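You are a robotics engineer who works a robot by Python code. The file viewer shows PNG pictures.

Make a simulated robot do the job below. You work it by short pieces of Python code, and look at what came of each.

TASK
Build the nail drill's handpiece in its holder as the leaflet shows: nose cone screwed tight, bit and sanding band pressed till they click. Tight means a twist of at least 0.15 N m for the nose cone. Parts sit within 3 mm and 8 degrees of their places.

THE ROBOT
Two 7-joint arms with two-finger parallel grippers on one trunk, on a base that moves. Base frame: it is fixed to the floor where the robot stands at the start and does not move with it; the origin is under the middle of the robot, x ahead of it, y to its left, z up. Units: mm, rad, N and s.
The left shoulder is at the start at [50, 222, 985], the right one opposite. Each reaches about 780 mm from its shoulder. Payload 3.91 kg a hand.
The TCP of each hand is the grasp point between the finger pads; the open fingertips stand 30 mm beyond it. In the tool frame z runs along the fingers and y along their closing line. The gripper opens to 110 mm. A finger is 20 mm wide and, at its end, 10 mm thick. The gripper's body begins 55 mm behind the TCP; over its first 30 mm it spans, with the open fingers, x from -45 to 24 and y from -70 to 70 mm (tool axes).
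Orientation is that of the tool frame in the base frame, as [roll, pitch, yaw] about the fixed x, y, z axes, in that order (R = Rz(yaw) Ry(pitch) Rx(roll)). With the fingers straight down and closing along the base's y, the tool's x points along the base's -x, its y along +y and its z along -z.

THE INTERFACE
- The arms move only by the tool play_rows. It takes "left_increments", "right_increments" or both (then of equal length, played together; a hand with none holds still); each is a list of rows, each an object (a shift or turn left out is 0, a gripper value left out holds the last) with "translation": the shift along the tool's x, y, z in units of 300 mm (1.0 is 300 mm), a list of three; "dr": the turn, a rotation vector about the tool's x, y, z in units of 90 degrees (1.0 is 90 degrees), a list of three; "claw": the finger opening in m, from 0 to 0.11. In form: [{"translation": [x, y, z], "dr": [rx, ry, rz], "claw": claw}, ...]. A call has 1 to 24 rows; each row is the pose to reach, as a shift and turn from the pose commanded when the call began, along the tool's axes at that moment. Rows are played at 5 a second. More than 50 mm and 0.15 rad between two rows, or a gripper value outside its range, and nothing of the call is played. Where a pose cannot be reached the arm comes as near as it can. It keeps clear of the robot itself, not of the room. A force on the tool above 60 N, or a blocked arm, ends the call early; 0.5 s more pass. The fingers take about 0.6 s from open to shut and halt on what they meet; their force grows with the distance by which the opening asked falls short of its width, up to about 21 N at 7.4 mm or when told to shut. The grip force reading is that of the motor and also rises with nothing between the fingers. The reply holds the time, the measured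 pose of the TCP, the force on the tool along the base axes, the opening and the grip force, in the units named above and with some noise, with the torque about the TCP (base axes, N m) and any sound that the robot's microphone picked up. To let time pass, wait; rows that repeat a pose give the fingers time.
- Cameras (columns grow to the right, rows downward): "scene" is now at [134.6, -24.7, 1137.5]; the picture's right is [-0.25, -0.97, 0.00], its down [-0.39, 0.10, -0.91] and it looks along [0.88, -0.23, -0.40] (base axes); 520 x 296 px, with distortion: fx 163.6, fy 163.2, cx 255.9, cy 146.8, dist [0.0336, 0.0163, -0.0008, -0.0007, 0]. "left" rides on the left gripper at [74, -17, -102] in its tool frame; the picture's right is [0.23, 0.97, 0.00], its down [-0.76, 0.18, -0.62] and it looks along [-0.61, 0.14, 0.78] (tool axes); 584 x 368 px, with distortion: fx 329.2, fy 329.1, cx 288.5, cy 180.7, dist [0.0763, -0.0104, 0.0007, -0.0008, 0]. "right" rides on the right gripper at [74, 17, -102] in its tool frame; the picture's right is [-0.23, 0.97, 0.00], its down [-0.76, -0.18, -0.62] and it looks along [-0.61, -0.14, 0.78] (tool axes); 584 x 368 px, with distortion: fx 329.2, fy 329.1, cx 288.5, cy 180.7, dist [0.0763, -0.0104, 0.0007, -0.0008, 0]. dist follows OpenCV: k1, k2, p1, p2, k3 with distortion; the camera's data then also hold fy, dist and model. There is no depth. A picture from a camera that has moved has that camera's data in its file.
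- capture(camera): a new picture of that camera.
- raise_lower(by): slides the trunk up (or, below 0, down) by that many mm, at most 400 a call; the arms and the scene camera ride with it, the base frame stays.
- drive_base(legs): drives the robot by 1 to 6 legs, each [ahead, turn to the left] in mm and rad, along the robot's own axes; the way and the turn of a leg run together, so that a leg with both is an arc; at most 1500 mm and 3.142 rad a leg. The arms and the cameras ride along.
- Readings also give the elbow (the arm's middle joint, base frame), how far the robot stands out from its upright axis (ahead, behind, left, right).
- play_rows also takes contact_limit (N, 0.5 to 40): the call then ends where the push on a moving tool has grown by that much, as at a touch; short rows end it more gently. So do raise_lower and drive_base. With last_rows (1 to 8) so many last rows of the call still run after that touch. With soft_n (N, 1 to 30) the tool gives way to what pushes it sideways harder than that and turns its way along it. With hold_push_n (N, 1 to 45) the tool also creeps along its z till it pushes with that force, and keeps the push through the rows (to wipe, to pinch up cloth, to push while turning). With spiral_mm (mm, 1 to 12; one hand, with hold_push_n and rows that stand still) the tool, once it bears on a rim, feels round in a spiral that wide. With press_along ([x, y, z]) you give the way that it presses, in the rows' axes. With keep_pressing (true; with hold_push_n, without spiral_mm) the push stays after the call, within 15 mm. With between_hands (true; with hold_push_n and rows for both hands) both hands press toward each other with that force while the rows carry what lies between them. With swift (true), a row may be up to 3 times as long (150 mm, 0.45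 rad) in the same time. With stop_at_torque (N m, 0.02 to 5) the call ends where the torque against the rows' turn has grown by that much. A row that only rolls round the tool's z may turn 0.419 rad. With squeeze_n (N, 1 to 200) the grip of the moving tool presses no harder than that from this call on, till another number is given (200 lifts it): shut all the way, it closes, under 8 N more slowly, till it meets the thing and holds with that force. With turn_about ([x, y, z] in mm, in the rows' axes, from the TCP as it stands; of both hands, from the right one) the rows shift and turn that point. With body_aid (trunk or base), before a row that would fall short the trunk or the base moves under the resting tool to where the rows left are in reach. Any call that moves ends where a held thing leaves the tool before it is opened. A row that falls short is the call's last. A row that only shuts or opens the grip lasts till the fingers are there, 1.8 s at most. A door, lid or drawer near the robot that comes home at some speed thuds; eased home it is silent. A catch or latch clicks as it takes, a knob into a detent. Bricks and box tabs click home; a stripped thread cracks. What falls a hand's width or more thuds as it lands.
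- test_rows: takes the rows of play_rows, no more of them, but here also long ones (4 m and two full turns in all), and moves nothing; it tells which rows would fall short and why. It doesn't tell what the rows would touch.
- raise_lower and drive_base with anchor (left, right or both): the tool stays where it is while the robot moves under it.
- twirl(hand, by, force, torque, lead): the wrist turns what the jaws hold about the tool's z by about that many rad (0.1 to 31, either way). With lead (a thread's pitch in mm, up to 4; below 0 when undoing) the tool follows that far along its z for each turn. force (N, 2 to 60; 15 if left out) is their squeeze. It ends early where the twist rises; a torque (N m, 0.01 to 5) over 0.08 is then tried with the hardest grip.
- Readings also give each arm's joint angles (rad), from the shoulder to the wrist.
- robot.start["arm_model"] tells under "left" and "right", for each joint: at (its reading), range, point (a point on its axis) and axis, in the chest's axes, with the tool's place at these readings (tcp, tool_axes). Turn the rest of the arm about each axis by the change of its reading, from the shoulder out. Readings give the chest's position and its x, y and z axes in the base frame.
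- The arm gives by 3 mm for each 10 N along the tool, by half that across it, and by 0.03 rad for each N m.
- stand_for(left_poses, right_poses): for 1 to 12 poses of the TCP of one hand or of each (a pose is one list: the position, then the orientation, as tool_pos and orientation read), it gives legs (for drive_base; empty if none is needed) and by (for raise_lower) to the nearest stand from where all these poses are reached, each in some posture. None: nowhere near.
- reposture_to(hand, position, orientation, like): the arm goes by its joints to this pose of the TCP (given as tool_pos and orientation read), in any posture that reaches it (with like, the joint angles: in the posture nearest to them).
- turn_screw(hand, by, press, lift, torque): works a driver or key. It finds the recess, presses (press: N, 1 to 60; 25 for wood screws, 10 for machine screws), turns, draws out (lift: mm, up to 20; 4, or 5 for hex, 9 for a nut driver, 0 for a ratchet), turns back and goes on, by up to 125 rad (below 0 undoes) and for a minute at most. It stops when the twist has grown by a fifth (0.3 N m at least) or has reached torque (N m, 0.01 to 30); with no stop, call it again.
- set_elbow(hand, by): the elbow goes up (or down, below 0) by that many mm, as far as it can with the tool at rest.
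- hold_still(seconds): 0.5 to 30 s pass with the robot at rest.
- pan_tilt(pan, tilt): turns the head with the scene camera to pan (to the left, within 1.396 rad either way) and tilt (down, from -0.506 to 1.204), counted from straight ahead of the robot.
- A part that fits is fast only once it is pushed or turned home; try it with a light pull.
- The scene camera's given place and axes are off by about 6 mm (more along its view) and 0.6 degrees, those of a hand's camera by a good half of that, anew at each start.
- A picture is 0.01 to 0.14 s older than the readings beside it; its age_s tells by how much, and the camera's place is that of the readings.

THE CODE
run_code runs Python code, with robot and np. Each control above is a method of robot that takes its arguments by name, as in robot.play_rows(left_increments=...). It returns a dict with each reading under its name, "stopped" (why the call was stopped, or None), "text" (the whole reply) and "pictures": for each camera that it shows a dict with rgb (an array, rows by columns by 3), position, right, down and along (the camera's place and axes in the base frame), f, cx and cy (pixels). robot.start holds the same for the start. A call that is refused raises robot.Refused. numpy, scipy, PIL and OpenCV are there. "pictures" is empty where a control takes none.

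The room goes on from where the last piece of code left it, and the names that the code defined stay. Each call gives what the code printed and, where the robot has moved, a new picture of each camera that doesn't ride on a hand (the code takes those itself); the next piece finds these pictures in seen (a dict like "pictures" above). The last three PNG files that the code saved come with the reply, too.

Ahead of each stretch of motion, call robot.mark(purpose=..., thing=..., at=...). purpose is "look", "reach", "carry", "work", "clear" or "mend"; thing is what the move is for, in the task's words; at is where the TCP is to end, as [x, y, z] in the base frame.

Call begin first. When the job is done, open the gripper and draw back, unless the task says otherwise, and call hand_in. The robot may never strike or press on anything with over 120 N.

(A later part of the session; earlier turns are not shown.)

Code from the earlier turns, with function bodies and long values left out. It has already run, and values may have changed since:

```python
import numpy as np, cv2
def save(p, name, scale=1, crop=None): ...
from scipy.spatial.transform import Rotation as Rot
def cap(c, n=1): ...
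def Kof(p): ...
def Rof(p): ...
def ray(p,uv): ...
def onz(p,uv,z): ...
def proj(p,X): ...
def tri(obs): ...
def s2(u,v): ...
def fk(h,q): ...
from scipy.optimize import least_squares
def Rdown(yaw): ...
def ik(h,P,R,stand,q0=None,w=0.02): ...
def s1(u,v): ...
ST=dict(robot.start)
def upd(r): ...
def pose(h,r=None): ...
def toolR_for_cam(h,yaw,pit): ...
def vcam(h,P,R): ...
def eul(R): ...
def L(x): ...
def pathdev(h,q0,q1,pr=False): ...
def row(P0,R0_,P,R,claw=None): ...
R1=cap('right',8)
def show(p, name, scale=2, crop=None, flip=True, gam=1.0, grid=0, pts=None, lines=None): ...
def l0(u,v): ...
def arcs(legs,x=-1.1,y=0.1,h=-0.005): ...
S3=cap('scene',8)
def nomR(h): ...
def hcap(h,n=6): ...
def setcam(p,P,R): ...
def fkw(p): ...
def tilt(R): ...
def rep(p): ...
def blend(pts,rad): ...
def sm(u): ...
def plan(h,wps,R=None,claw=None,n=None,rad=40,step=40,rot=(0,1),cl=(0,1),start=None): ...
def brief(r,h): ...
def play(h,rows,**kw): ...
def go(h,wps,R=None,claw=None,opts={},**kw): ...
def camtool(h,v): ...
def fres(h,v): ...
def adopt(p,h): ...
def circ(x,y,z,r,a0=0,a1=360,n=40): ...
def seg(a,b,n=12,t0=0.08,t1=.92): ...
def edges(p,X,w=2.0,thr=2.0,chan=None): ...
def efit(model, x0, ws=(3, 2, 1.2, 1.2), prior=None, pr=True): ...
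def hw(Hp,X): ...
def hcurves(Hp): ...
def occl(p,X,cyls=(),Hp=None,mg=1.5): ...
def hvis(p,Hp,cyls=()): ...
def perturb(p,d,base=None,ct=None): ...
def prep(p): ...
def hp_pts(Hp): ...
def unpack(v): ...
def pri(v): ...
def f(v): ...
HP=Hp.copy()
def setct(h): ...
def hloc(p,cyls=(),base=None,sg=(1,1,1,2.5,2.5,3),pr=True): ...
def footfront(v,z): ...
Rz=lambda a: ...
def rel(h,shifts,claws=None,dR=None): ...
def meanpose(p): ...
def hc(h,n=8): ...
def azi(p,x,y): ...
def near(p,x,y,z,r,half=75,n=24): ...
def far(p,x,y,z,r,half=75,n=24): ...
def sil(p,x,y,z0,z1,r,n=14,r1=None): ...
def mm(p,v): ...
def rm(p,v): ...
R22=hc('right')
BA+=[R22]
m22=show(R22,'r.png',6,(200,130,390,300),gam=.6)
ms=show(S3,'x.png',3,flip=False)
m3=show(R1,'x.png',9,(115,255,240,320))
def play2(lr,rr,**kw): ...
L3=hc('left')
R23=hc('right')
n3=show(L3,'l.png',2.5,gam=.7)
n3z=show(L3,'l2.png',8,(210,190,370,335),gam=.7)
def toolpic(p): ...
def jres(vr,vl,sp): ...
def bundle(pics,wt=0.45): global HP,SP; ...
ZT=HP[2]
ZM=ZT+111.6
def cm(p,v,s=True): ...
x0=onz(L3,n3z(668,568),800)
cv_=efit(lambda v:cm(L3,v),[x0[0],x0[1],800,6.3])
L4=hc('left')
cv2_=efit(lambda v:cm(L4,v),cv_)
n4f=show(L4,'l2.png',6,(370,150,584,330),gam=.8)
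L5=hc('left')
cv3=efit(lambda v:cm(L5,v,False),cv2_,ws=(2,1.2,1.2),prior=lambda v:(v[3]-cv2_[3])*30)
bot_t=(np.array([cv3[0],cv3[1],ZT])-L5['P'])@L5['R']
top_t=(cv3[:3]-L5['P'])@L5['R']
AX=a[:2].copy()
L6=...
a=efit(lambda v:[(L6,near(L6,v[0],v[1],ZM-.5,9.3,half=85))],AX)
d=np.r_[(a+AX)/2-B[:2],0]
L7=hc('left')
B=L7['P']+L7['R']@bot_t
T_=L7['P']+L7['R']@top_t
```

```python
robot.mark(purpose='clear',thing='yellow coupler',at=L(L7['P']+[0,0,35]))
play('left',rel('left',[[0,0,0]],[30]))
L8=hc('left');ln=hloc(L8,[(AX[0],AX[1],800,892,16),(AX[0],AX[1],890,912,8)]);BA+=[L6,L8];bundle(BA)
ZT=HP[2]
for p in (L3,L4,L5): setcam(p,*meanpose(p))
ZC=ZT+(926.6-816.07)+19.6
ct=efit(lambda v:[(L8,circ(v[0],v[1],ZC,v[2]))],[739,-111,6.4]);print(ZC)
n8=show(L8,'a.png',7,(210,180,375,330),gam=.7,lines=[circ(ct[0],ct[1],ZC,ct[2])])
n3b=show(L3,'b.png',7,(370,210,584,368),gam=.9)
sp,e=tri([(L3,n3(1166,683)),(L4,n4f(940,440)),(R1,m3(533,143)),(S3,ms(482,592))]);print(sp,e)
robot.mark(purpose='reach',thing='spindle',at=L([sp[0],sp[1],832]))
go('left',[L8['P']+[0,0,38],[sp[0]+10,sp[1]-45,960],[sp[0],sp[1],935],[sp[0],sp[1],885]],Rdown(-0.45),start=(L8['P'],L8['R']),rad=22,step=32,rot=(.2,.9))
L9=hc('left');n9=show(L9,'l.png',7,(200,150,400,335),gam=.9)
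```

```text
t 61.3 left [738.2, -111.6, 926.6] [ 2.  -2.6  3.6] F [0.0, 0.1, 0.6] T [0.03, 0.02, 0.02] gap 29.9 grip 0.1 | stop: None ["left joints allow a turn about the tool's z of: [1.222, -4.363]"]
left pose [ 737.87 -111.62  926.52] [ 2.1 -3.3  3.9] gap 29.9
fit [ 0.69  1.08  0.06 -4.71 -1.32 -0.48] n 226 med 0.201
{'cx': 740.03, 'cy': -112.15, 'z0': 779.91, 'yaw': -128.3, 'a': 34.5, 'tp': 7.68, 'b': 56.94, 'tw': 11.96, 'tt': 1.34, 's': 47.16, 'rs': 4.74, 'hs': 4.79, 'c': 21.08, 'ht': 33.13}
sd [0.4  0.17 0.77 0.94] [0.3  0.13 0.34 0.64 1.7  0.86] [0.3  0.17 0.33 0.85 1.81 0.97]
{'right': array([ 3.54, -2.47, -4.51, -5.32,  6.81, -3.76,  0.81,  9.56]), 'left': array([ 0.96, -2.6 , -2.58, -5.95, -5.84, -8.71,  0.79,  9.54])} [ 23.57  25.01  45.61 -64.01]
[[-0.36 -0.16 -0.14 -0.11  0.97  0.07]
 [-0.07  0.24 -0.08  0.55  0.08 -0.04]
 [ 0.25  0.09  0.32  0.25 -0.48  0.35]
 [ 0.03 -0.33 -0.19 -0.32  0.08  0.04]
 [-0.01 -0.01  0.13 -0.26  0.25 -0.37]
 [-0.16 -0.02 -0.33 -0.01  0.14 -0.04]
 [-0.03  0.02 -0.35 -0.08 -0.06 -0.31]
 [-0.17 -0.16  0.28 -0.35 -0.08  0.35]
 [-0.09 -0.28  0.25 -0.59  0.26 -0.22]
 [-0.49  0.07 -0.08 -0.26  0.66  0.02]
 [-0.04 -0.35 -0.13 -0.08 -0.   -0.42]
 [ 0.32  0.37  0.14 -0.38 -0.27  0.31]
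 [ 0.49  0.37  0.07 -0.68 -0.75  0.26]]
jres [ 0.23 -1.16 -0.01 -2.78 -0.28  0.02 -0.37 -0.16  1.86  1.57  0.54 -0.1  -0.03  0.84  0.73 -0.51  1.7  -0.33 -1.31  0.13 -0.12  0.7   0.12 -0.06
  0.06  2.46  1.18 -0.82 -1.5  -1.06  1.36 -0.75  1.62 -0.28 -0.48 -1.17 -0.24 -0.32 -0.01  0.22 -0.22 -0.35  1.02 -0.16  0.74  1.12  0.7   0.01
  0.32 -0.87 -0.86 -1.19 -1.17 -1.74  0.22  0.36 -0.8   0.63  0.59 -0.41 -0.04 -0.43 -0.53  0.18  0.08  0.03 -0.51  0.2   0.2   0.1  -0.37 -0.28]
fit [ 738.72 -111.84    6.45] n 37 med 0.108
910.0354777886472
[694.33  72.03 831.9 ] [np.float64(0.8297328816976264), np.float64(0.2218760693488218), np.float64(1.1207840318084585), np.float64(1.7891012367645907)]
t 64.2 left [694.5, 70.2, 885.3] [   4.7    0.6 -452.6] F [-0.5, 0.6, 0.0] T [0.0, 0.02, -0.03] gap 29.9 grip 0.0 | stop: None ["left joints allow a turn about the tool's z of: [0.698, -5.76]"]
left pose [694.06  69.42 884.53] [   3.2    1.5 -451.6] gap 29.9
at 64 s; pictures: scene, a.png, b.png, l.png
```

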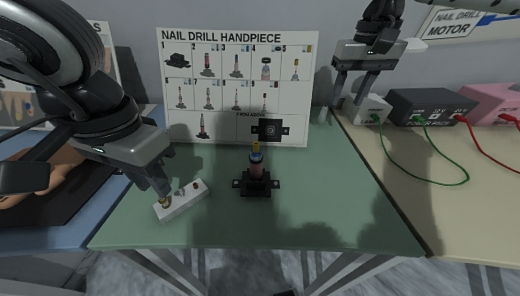

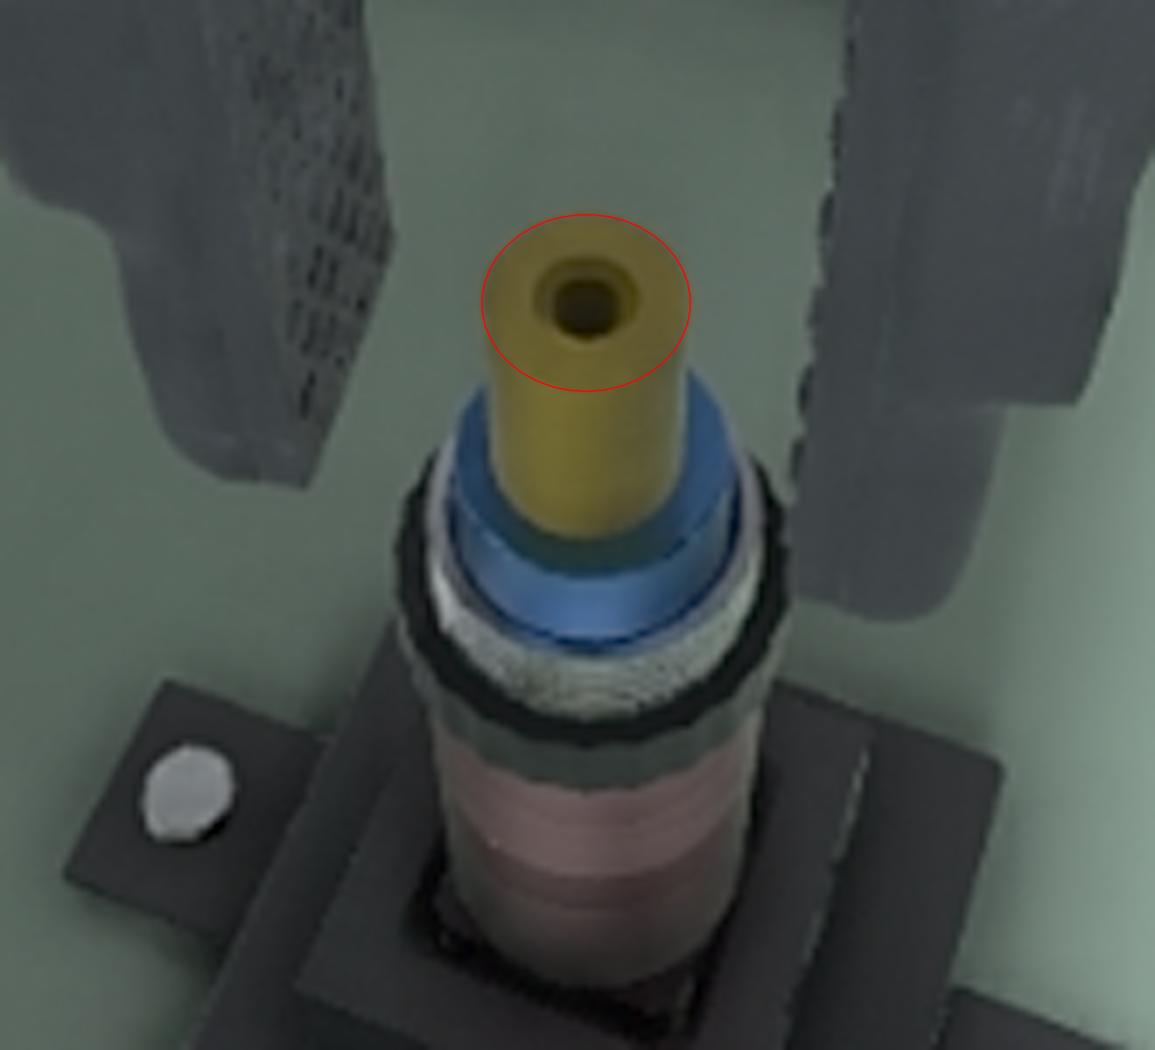

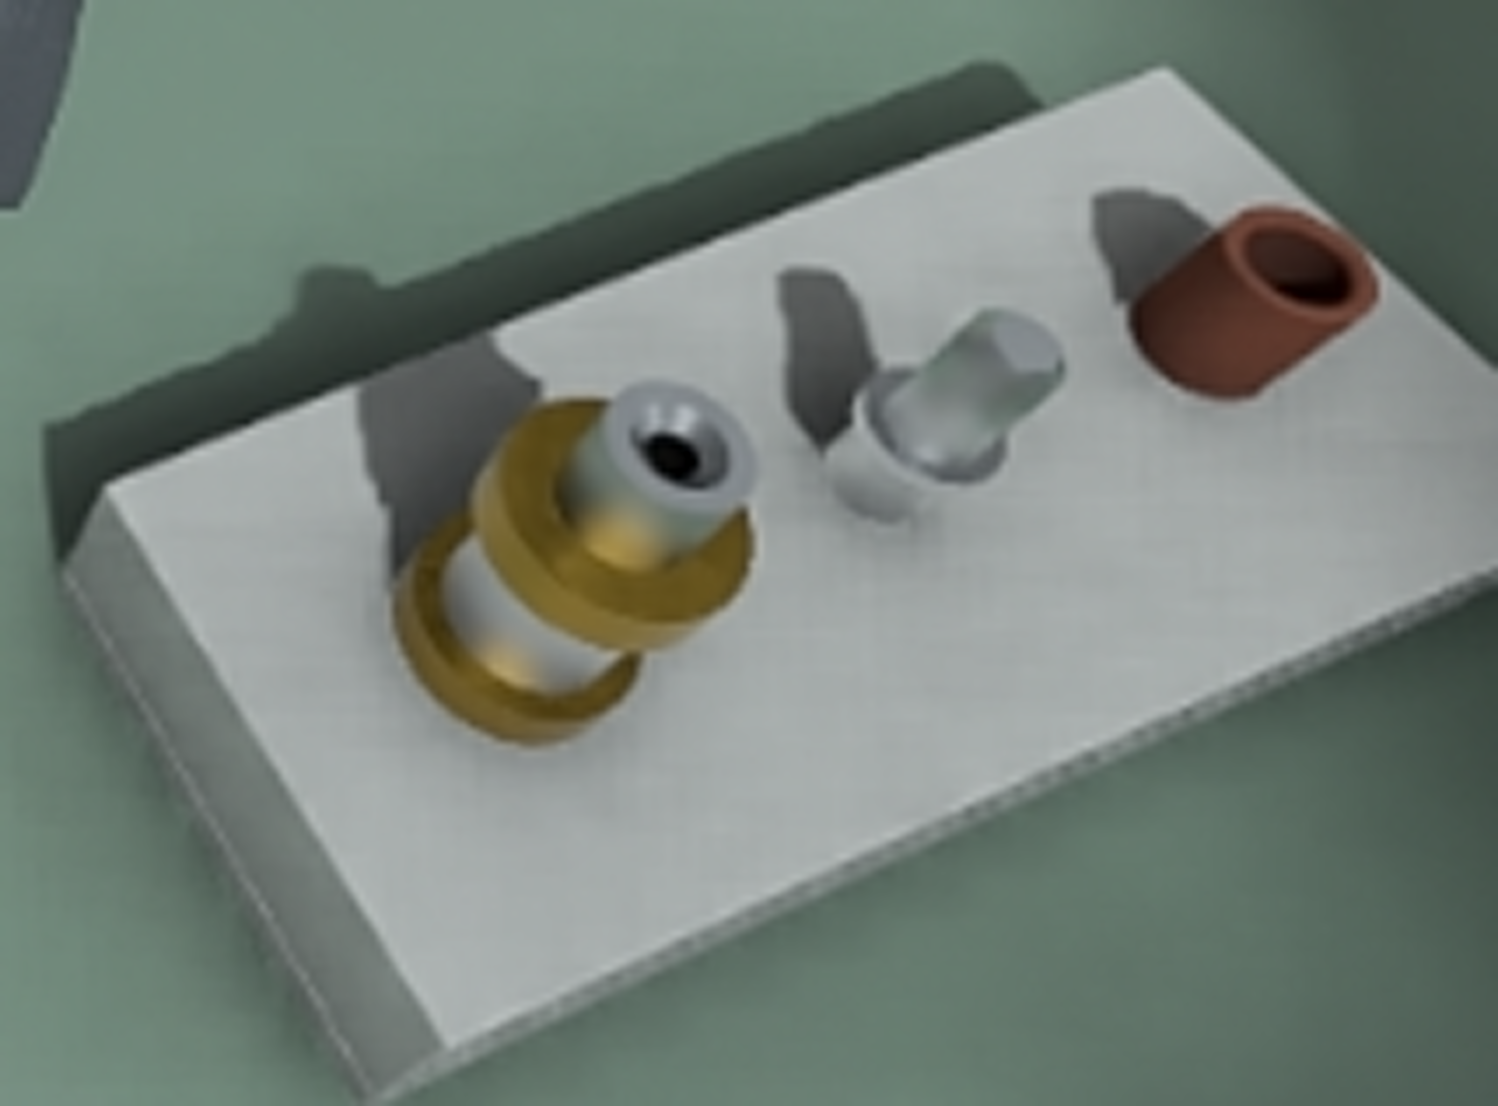

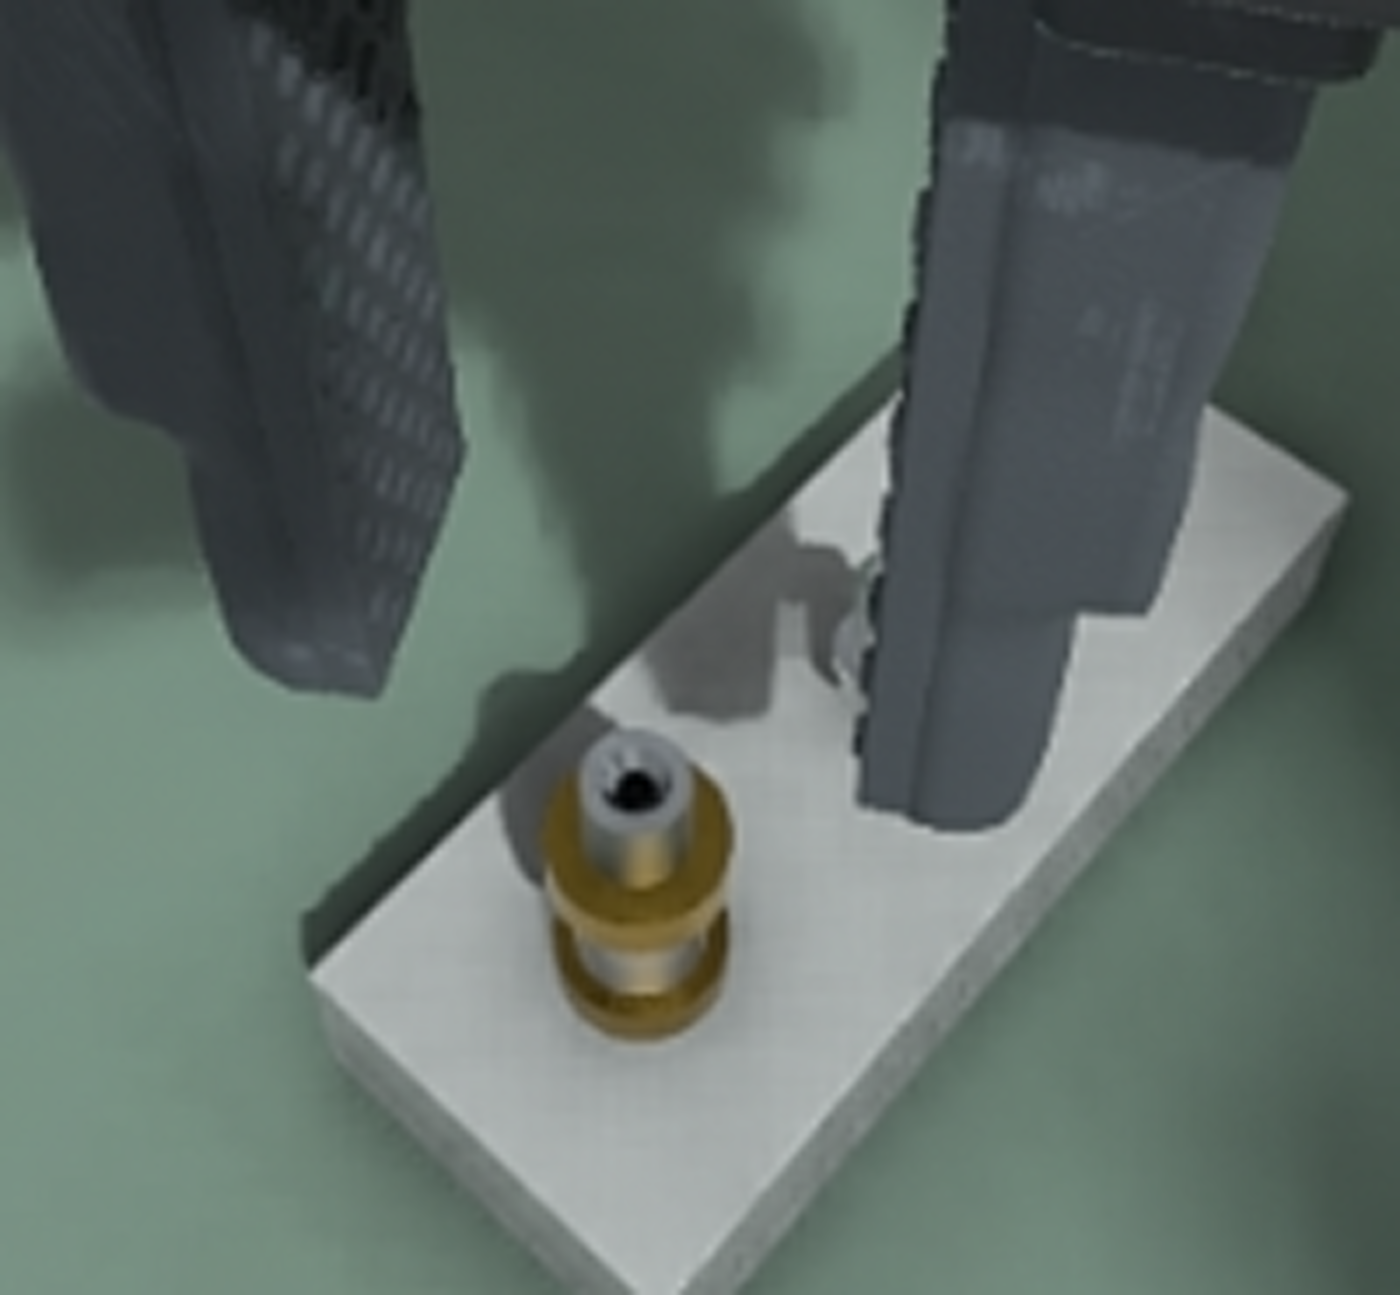

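```python
sp,e=tri([(L3,n3b(678,447)),(L4,n4f(940,440)),(L9,n9(636,781))]);print(sp,e)
bc,e=tri([(L3,n3b(104,490)),(L4,n4f(213,560)),(L9,n9(308,976))]);print('block corner',bc,e)
def zon(p,uv,x,y,r):
    o,d=ray(p,uv);a=d[:2]@d[:2];b=(o[:2]-[x,y])@d[:2];c=(o[:2]-[x,y])@(o[:2]-[x,y])-r*r;t=(-b-np.sqrt(max(b*b-a*c,0)))/a;return (o+t*d)[2]
zs=[zon(L9,n9(640,v),sp[0],sp[1],7.6) for v in (923,950,1018,1041)];print(zs)
def spm(p,v,half=60): return [(p,circ(v[0],v[1],v[2],v[3]))]+[(p,near(p,v[0],v[1],z,v[4],half=hf)) for z,hf in zip(v[5:9],(95,85,half,half))]
sv=efit(lambda v:spm(L3,v)+spm(L4,v)+spm(L9,v),[*sp,4.3,7.6,*zs],ws=(1.5,1.2,1.2))
show(L9,'l.png',9,(250,230,340,310),gam=.9,lines=[c[1] for c in spm(L9,sv)]);show(L4,'l2.png',6,(430,180,584,310),gam=.9,lines=[c[1] for c in spm(L4,sv)])
```

```text
[695.97  70.74 829.73] [np.float64(0.4131232708779118), np.float64(0.30236767283037086), np.float64(0.6598596858485685)]
block corner [700.45  98.77 797.13] [np.float64(0.235565457106584), np.float64(0.36841969657341656), np.float64(0.5953185062902738)]
[np.float64(820.3705372688232), np.float64(815.3130519346014), np.float64(801.544106347031), np.float64(796.5185964633981)]
fit [696.09  70.97 830.21   4.3    7.61 821.29 816.22 801.43 798.18] n 312 med 0.236
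at 64 s; pictures: l.png, l2.png
```

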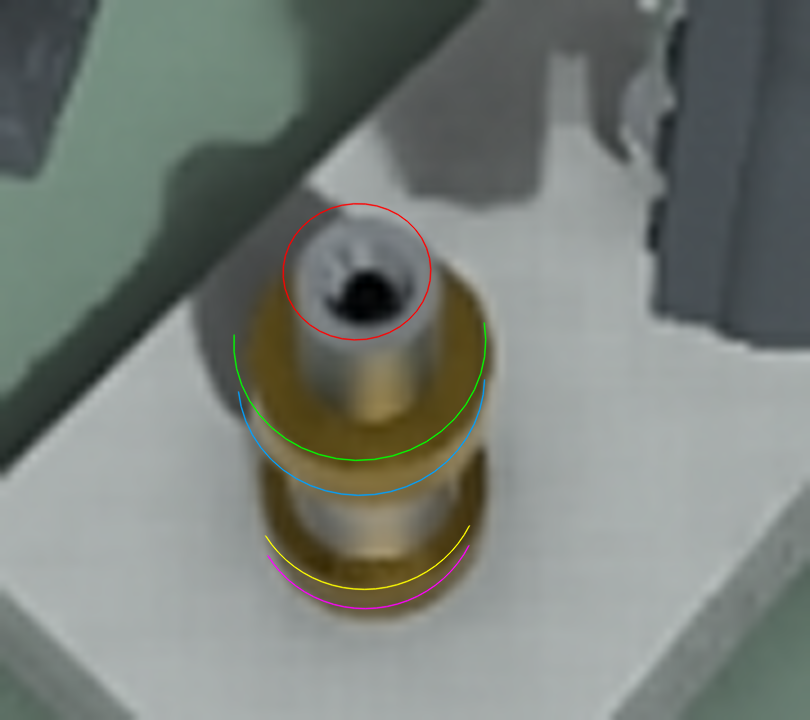

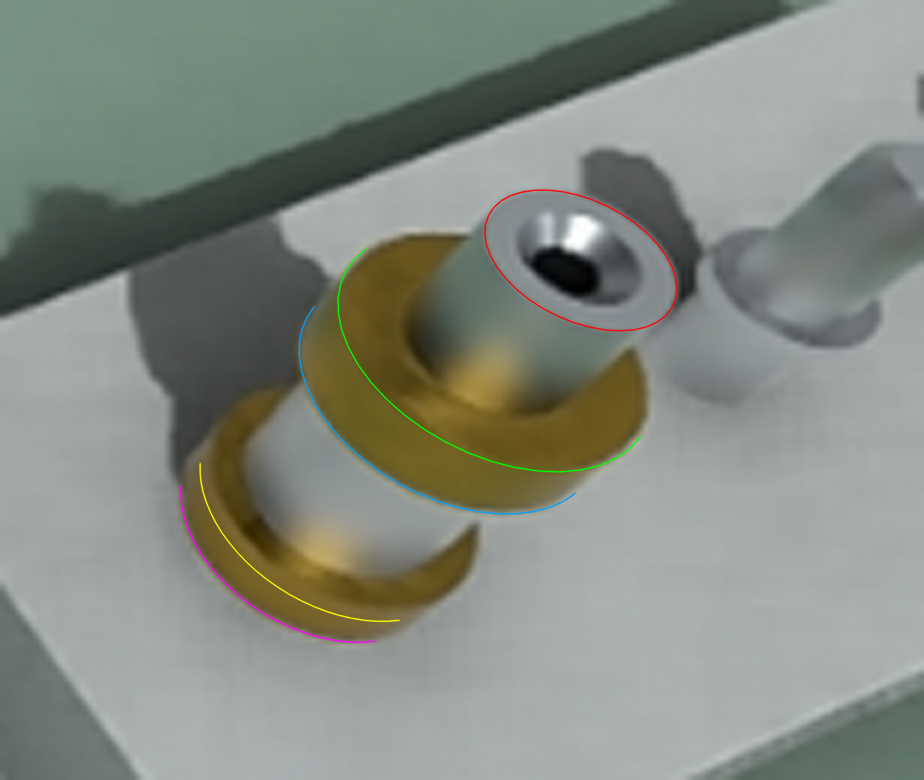

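```python
SV=sv.copy();SV[7]=802.9;SV[8]=797.9
def spf(p,x0,dz=0,half=60,sel=(0,1,2,4)):
    def mdl(v):
        w=SV.copy();w[:2]=v[:2];w[[2,5,6,7,8]]+=dz;return [spm(p,w,half)[i] for i in sel]
    x=efit(mdl,x0,ws=(2,1.5,1.2));return x,[c[1] for c in mdl(x)]
s9,_=spf(L9,[695.3,70.3])
go('left',[[*s9,862],[*s9,830]],Rdown(-0.45),claw=26,start=(L9['P'],L9['R']),step=15)
L10=hc('left');s10,ln=spf(L10,s9)
print('in tool',(np.r_[s10,810]-L10['P'])@L10['R'])
n10=show(L10,'l.png',8,(210,150,380,300),gam=.8,lines=ln)
```

```text
fit [695.28  70.49] n 104 med 0.201
t 65.9 left [697.4, 71.5, 830.3] [   2.1   -0.3 -452.6] F [-0.2, -0.9, 0.3] T [0.01, -0.02, 0.02] gap 26.9 grip 0.2 | stop: None ["left joints allow a turn about the tool's z of: [0.698, -5.585]"]
left pose [696.35  71.61 831.32] [   2.7    0.9 -451.8] gap 26.9
fit [695.64  70.9 ] n 51 med 0.446
in tool [ 0.37 -0.99 21.32]
at 66 s; pictures: scene, l.png
```

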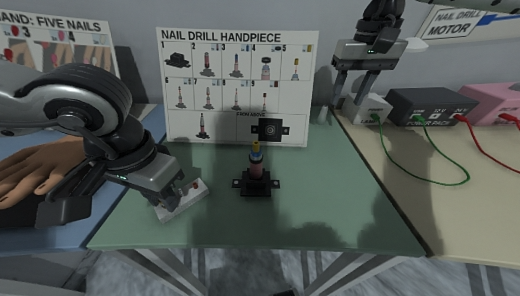

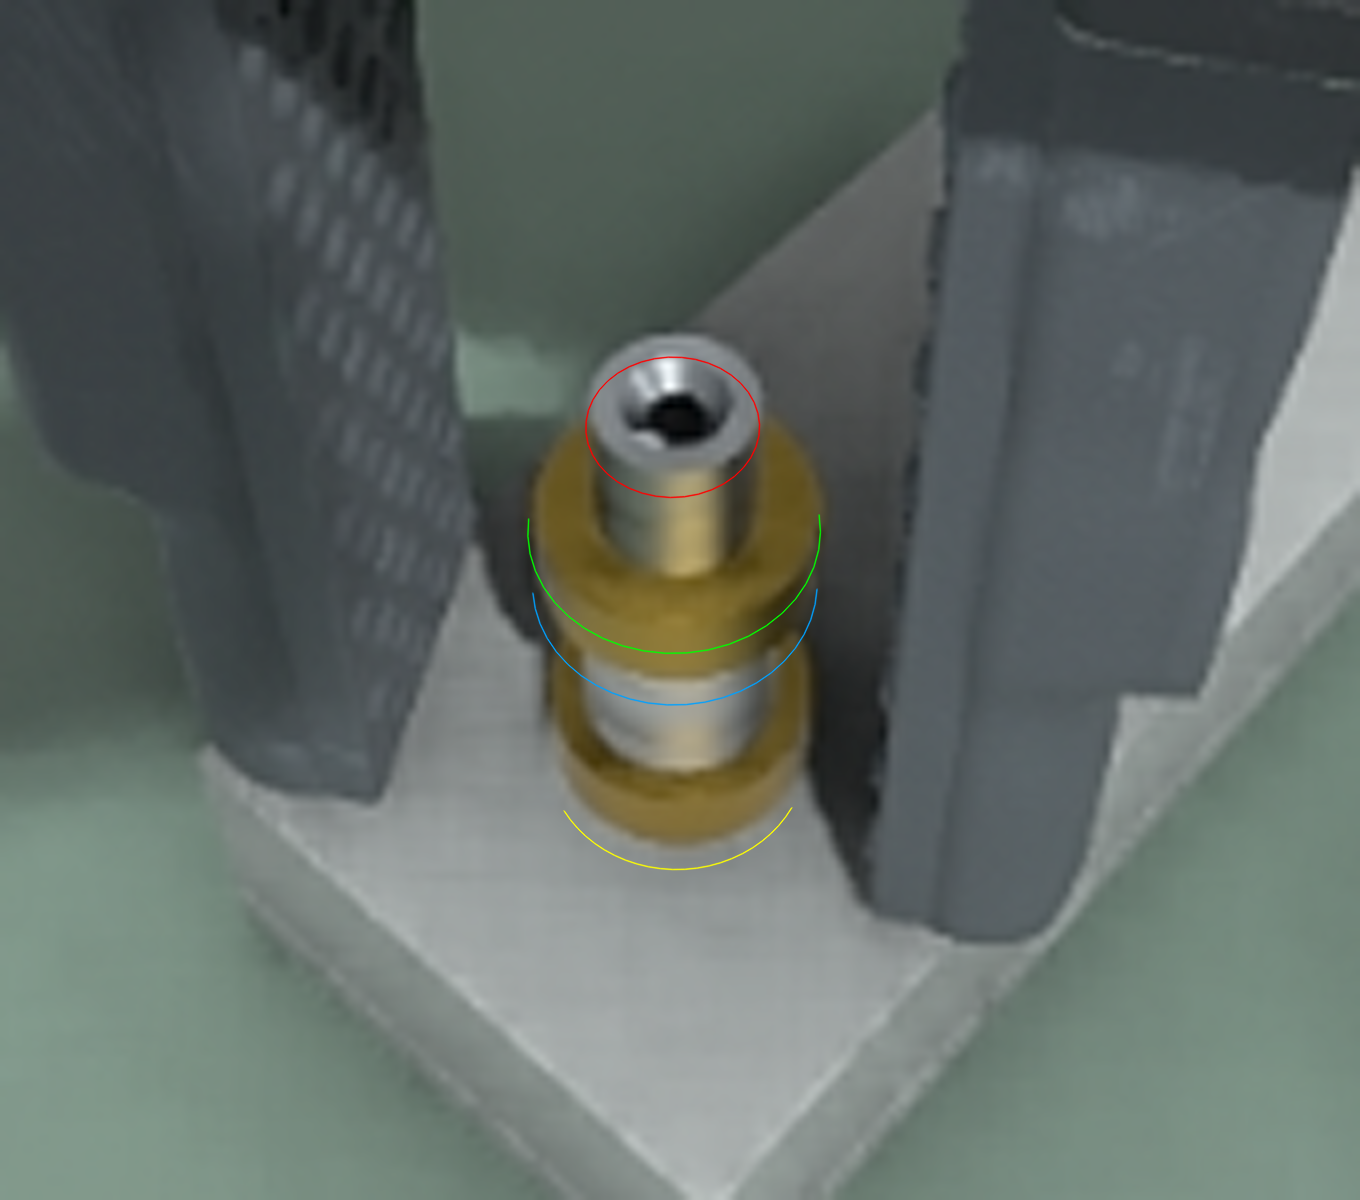

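```python
rep(L9);rep(L10)
ps_=[L3,L4,L9,L10];bs=[meanpose(p) for p in ps_];uvs=[n3b(678,447),n4f(940,440),n9(636,781),n10(675,402)]
sg=np.tile([.5,.5,.5,1.5,1.5,1.5],4)
def f(v): return np.r_[np.concatenate([(proj(perturb(p,v[3+6*i:9+6*i],bs[i]),v[:3])[0]-uvs[i])/.3 for i,p in enumerate(ps_)]),v[3:]/sg]
s=least_squares(f,np.r_[sp,np.zeros(24)]);print(s.x[:3],s.x[3:].reshape(4,6))
w0=SV.copy();w0[:2]=s.x[:2];w0[[2,5,6,7,8]]+=s.x[2]-SV[2]
def mdl(v): return sum([spm(perturb(p,v[9+6*i:15+6*i],bs[i]),v) for i,p in enumerate(ps_)],[])
v=efit(mdl,np.r_[w0,s.x[3:]],ws=(1.5,1.2,1.2),prior=lambda v:np.tile(v[9:]/sg*.15,9))
SV=v[:9].copy()
for i,p in enumerate(ps_):
    q=perturb(p,v[9+6*i:15+6*i],bs[i]);setcam(p,q['P'],q['R'])
print('in tool',(np.r_[SV[:2],SV[8]]-L10['P'])@L10['R'])
n10=show(L10,'l.png',8,(210,150,380,300),gam=.8,lines=[c[1] for c in spm(L10,SV)])
```

```text
left cam [694.06  69.42 884.53] [   3.2    1.5 -451.6] read [694.5  70.2 885.3] [   4.7    0.6 -452.6] fk [693.78  68.7  883.83] [   2.2    2.3 -453.4] gap 29.9
left cam [696.35  71.61 831.32] [   2.7    0.9 -451.8] read [697.4  71.5 830.3] [   2.1   -0.3 -452.6] fk [695.63  71.66 831.13] [   2.8    1.6 -452.8] gap 26.9
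[696.06  70.75 830.13] [[-0.07 -0.34  0.1  -0.17  0.02 -0.05]
 [-0.02 -0.11  0.05 -0.02 -0.   -0.01]
 [ 0.69  0.24  0.32  0.12 -0.35 -0.  ]
 [-0.61  0.21 -0.47  0.01  0.01 -0.01]]
fit [695.79  70.92 830.68   4.27   7.45 821.71 816.64 803.68 798.66  -0.26  -0.23   0.32  -0.12   0.38  -0.18   0.21  -0.5   -0.27  -0.57   0.09   0.15
   0.73   0.35   0.26   0.31  -0.32  -0.    -0.63   0.36  -0.32   0.65   0.05  -0.  ] n 731 med 0.096
in tool [-0.47 -0.99 32.34]
at 66 s; pictures: l.png
```

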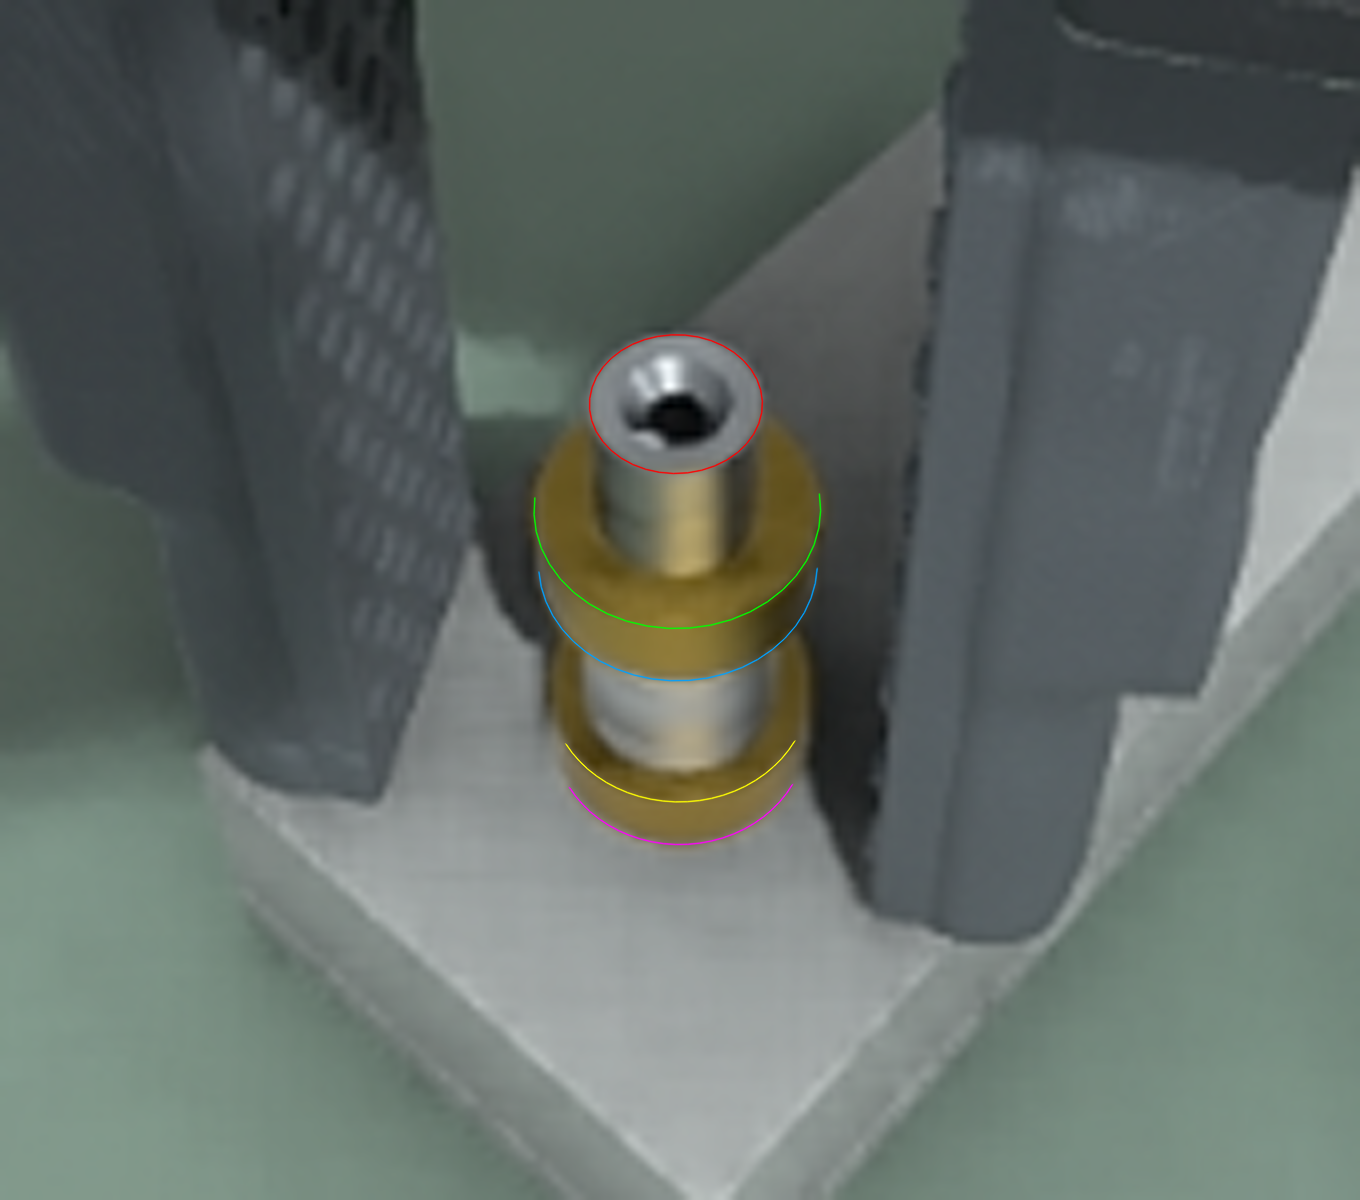

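```python
d=L10['R']@np.array([0,-1.2,0.2])
play('left',rel('left',[d,d],[23,0]))
L11=hc('left')
def inhand(p,x0,model,prior):
    # fit a part's axis in tool coordinates: x=(bx,by,bz,tiltx,tilty); model(p,origin)-> curves for upright part at origin
    o=p['P']+p['R']@np.array(x0[:3]);C=[c-o for c in model(p,o)]
    def mdl(v):
        z=-(p['R']@np.array([v[3]/1000,v[4]/1000,1.]));M=Rot.from_rotvec(np.cross([0,0,1],z)).as_matrix();oo=p['P']+p['R']@v[:3]
        return [(p,c@M.T+oo) for c in C]
    v=efit(mdl,x0,ws=(2.5,1.5,1.2),prior=prior);return v,[c[1] for c in mdl(v)]
def spmodel(p,o): return [circ(o[0],o[1],o[2]+32.02,4.27)]+[near(p,o[0],o[1],o[2]+z,7.45,half=42) for z in (23.05,17.98,5.02,0)]
x0=[-0.47,0,32.3,0,0]
hv,ln=inhand(L11,x0,spmodel,lambda v:np.tile([(v[2]-32.3)*.5,v[3]*.005,v[4]*.005],6))
show(L11,'a.png',8,(210,150,380,300),gam=.8,lines=ln)
AX=ct[:2].copy()
if 12<ST['left_finger_gap']<16:
    Rt=Rdown(-.45);Pt=np.r_[AX,ZC+17]-Rt@hv[:3]
    robot.mark(purpose='carry',thing='spindle',at=L(Pt-[0,0,17]))
    go('left',[L11['P']+[0,0,85],[731,-75,Pt[2]+20],Pt+[0,0,20],Pt],Rt,start=(L11['P'],L11['R']),rad=45,step=26)
    L12=hc('left');ln=hloc(L12,[(AX[0],AX[1],800,892,16),(AX[0],AX[1],890,960,8)]);print(L12['P'],tilt(L12['R']))
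    hv2,ln2=inhand(L12,hv,spmodel,lambda v:np.tile([(v[2]-32.3)*.5,v[3]*.005,v[4]*.005],6))
    B=L12['P']+L12['R']@(hv2[:3]+9*np.r_[hv2[3:]/1000,1]);print('tip',B)
    n12=show(L12,'l.png',7,(200,170,390,345),gam=.7,lines=ln2+[circ(*AX,ZC,6.45),near(L12,*AX,ZC-19.6,9.4)])
```

```text
t 66.8 left [696.9, 71.2, 831.1] [  -5.7    2.1 -451.6] F [-0.7, 0.1, 2.8] T [0.0, -0.01, 0.01] gap 14.3 grip 21.0 | stop: None ["left joints allow a turn about the tool's z of: [0.698, -5.585]"]
left pose [696.36  70.95 831.24] [  -4.8    1.7 -450.6] gap 14.3
fit [ 0.03  0.13 32.11 -7.61 -3.54] n 145 med 0.117
t 70.7 left [739.0, -111.0, 957.1] [   0.3   -6.3 -448.6] F [0.3, -0.5, -0.1] T [0.04, -0.01, -0.02] gap 14.2 grip 21.1 | stop: None ["left joints allow a turn about the tool's z of: [0.873, -4.538]"]
left pose [ 738.21 -112.02  957.99] [   0.5   -5.9 -448.9] gap 14.2
fit [ 0.21  0.31 -0.51  0.25 -0.31 -0.49] n 227 med 0.1
[ 738.42 -111.71  957.48] [   0.8   -5.6 -449.4]
fit [ 0.04  0.09 32.18 -6.07 -4.7 ] n 146 med 0.104
tip [ 738.49 -111.9   916.3 ]
at 71 s; pictures: scene, a.png, l.png
```

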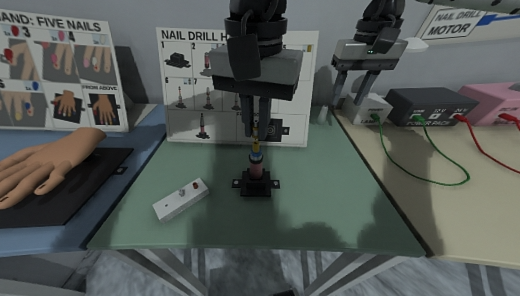

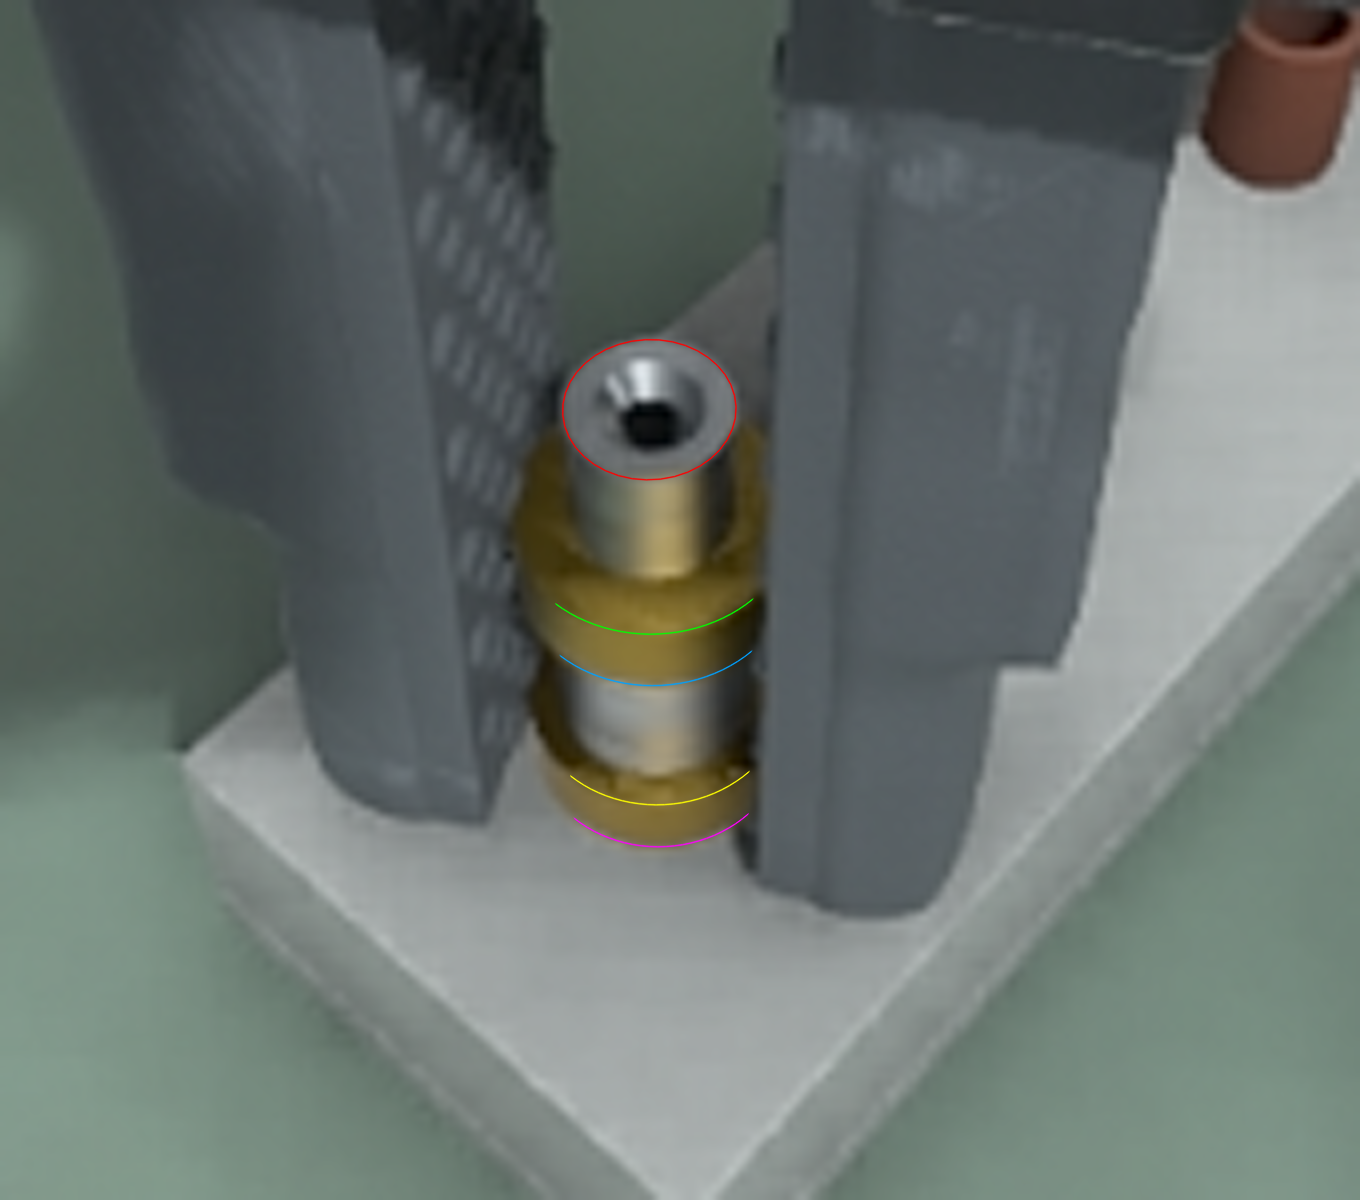

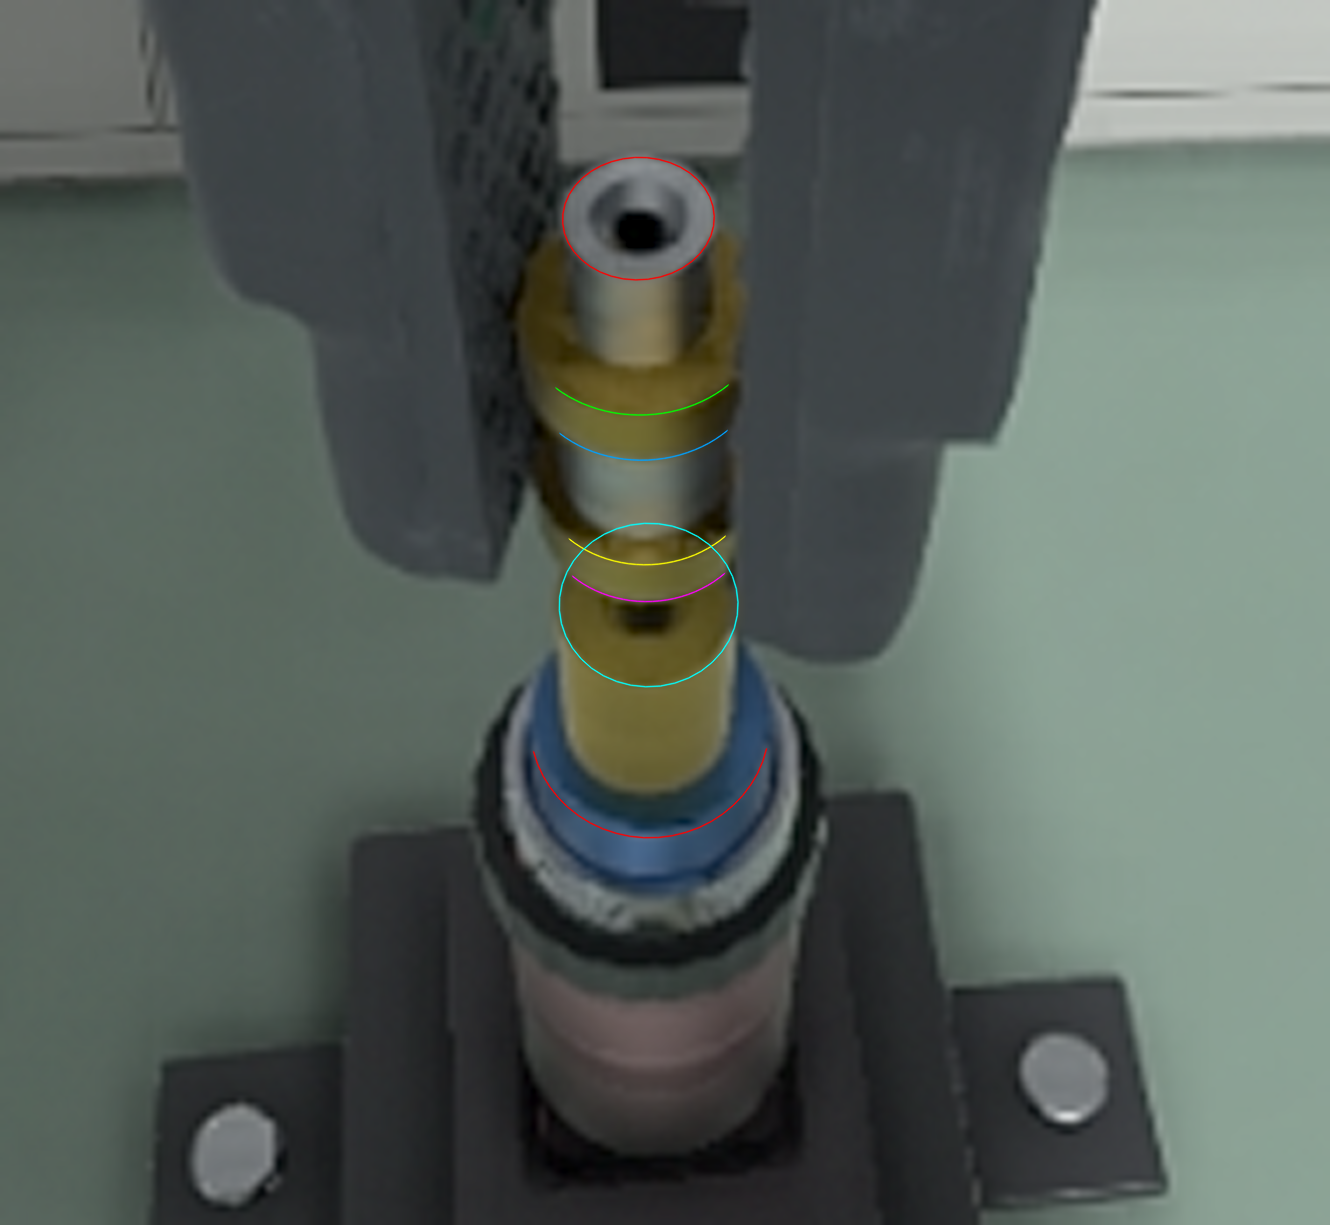

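```python
d=np.array([0.3,0.05,0])
r=play('left',rel('left',[d+[0,0,-z] for z in (2,4,6,8,11,14,16,18,20,22)]),contact_limit=3)
L13=hc('left');ln=hloc(L13,[(AX[0],AX[1],800,892,16),(AX[0],AX[1],890,950,8)]);print(L13['P'],tilt(L13['R']))
hv3,ln2=inhand(L13,hv2,spmodel,lambda v:np.tile([(v[2]-32.3)*.5,v[3]*.005,v[4]*.005],6))
B=L13['P']+L13['R']@hv3[:3];print('bearing bottom',B,'coupler top',ZC)
n13=show(L13,'l.png',7,(200,170,390,345),gam=.7,lines=ln2)
```

```text
t 73.2 left [738.6, -111.5, 940.9] [   0.3   -6.3 -448.6] F [0.3, -0.3, 0.3] T [0.02, 0.02, 0.02] gap 14.2 grip 20.8 | stop: stopped in row 10 (left hand): the force on the tool changed by as much as was asked; the commanded pose now lies on the row's line, as far along as the tool got ["left joints allow a turn about the tool's z of: [0.873, -4.887]", "stopped in row 10 (left hand): the force on the tool changed by as much as was asked; the commanded pose now lies on the row's line, as far along as the tool got"]
left pose [ 738.22 -111.15  940.95] [   1.2   -6.2 -448.8] gap 14.2
fit [ 0.45  0.12 -0.29  0.95 -0.65 -1.06] n 225 med 0.102
[ 738.67 -111.03  940.66] [   1.8   -5.3 -449.9]
fit [ 0.08  0.02 32.14 -5.03 -6.88] n 140 med 0.099
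bearing bottom [ 738.66 -111.14  908.52] coupler top 910.0354777886472
at 73 s; pictures: scene, l.png
```

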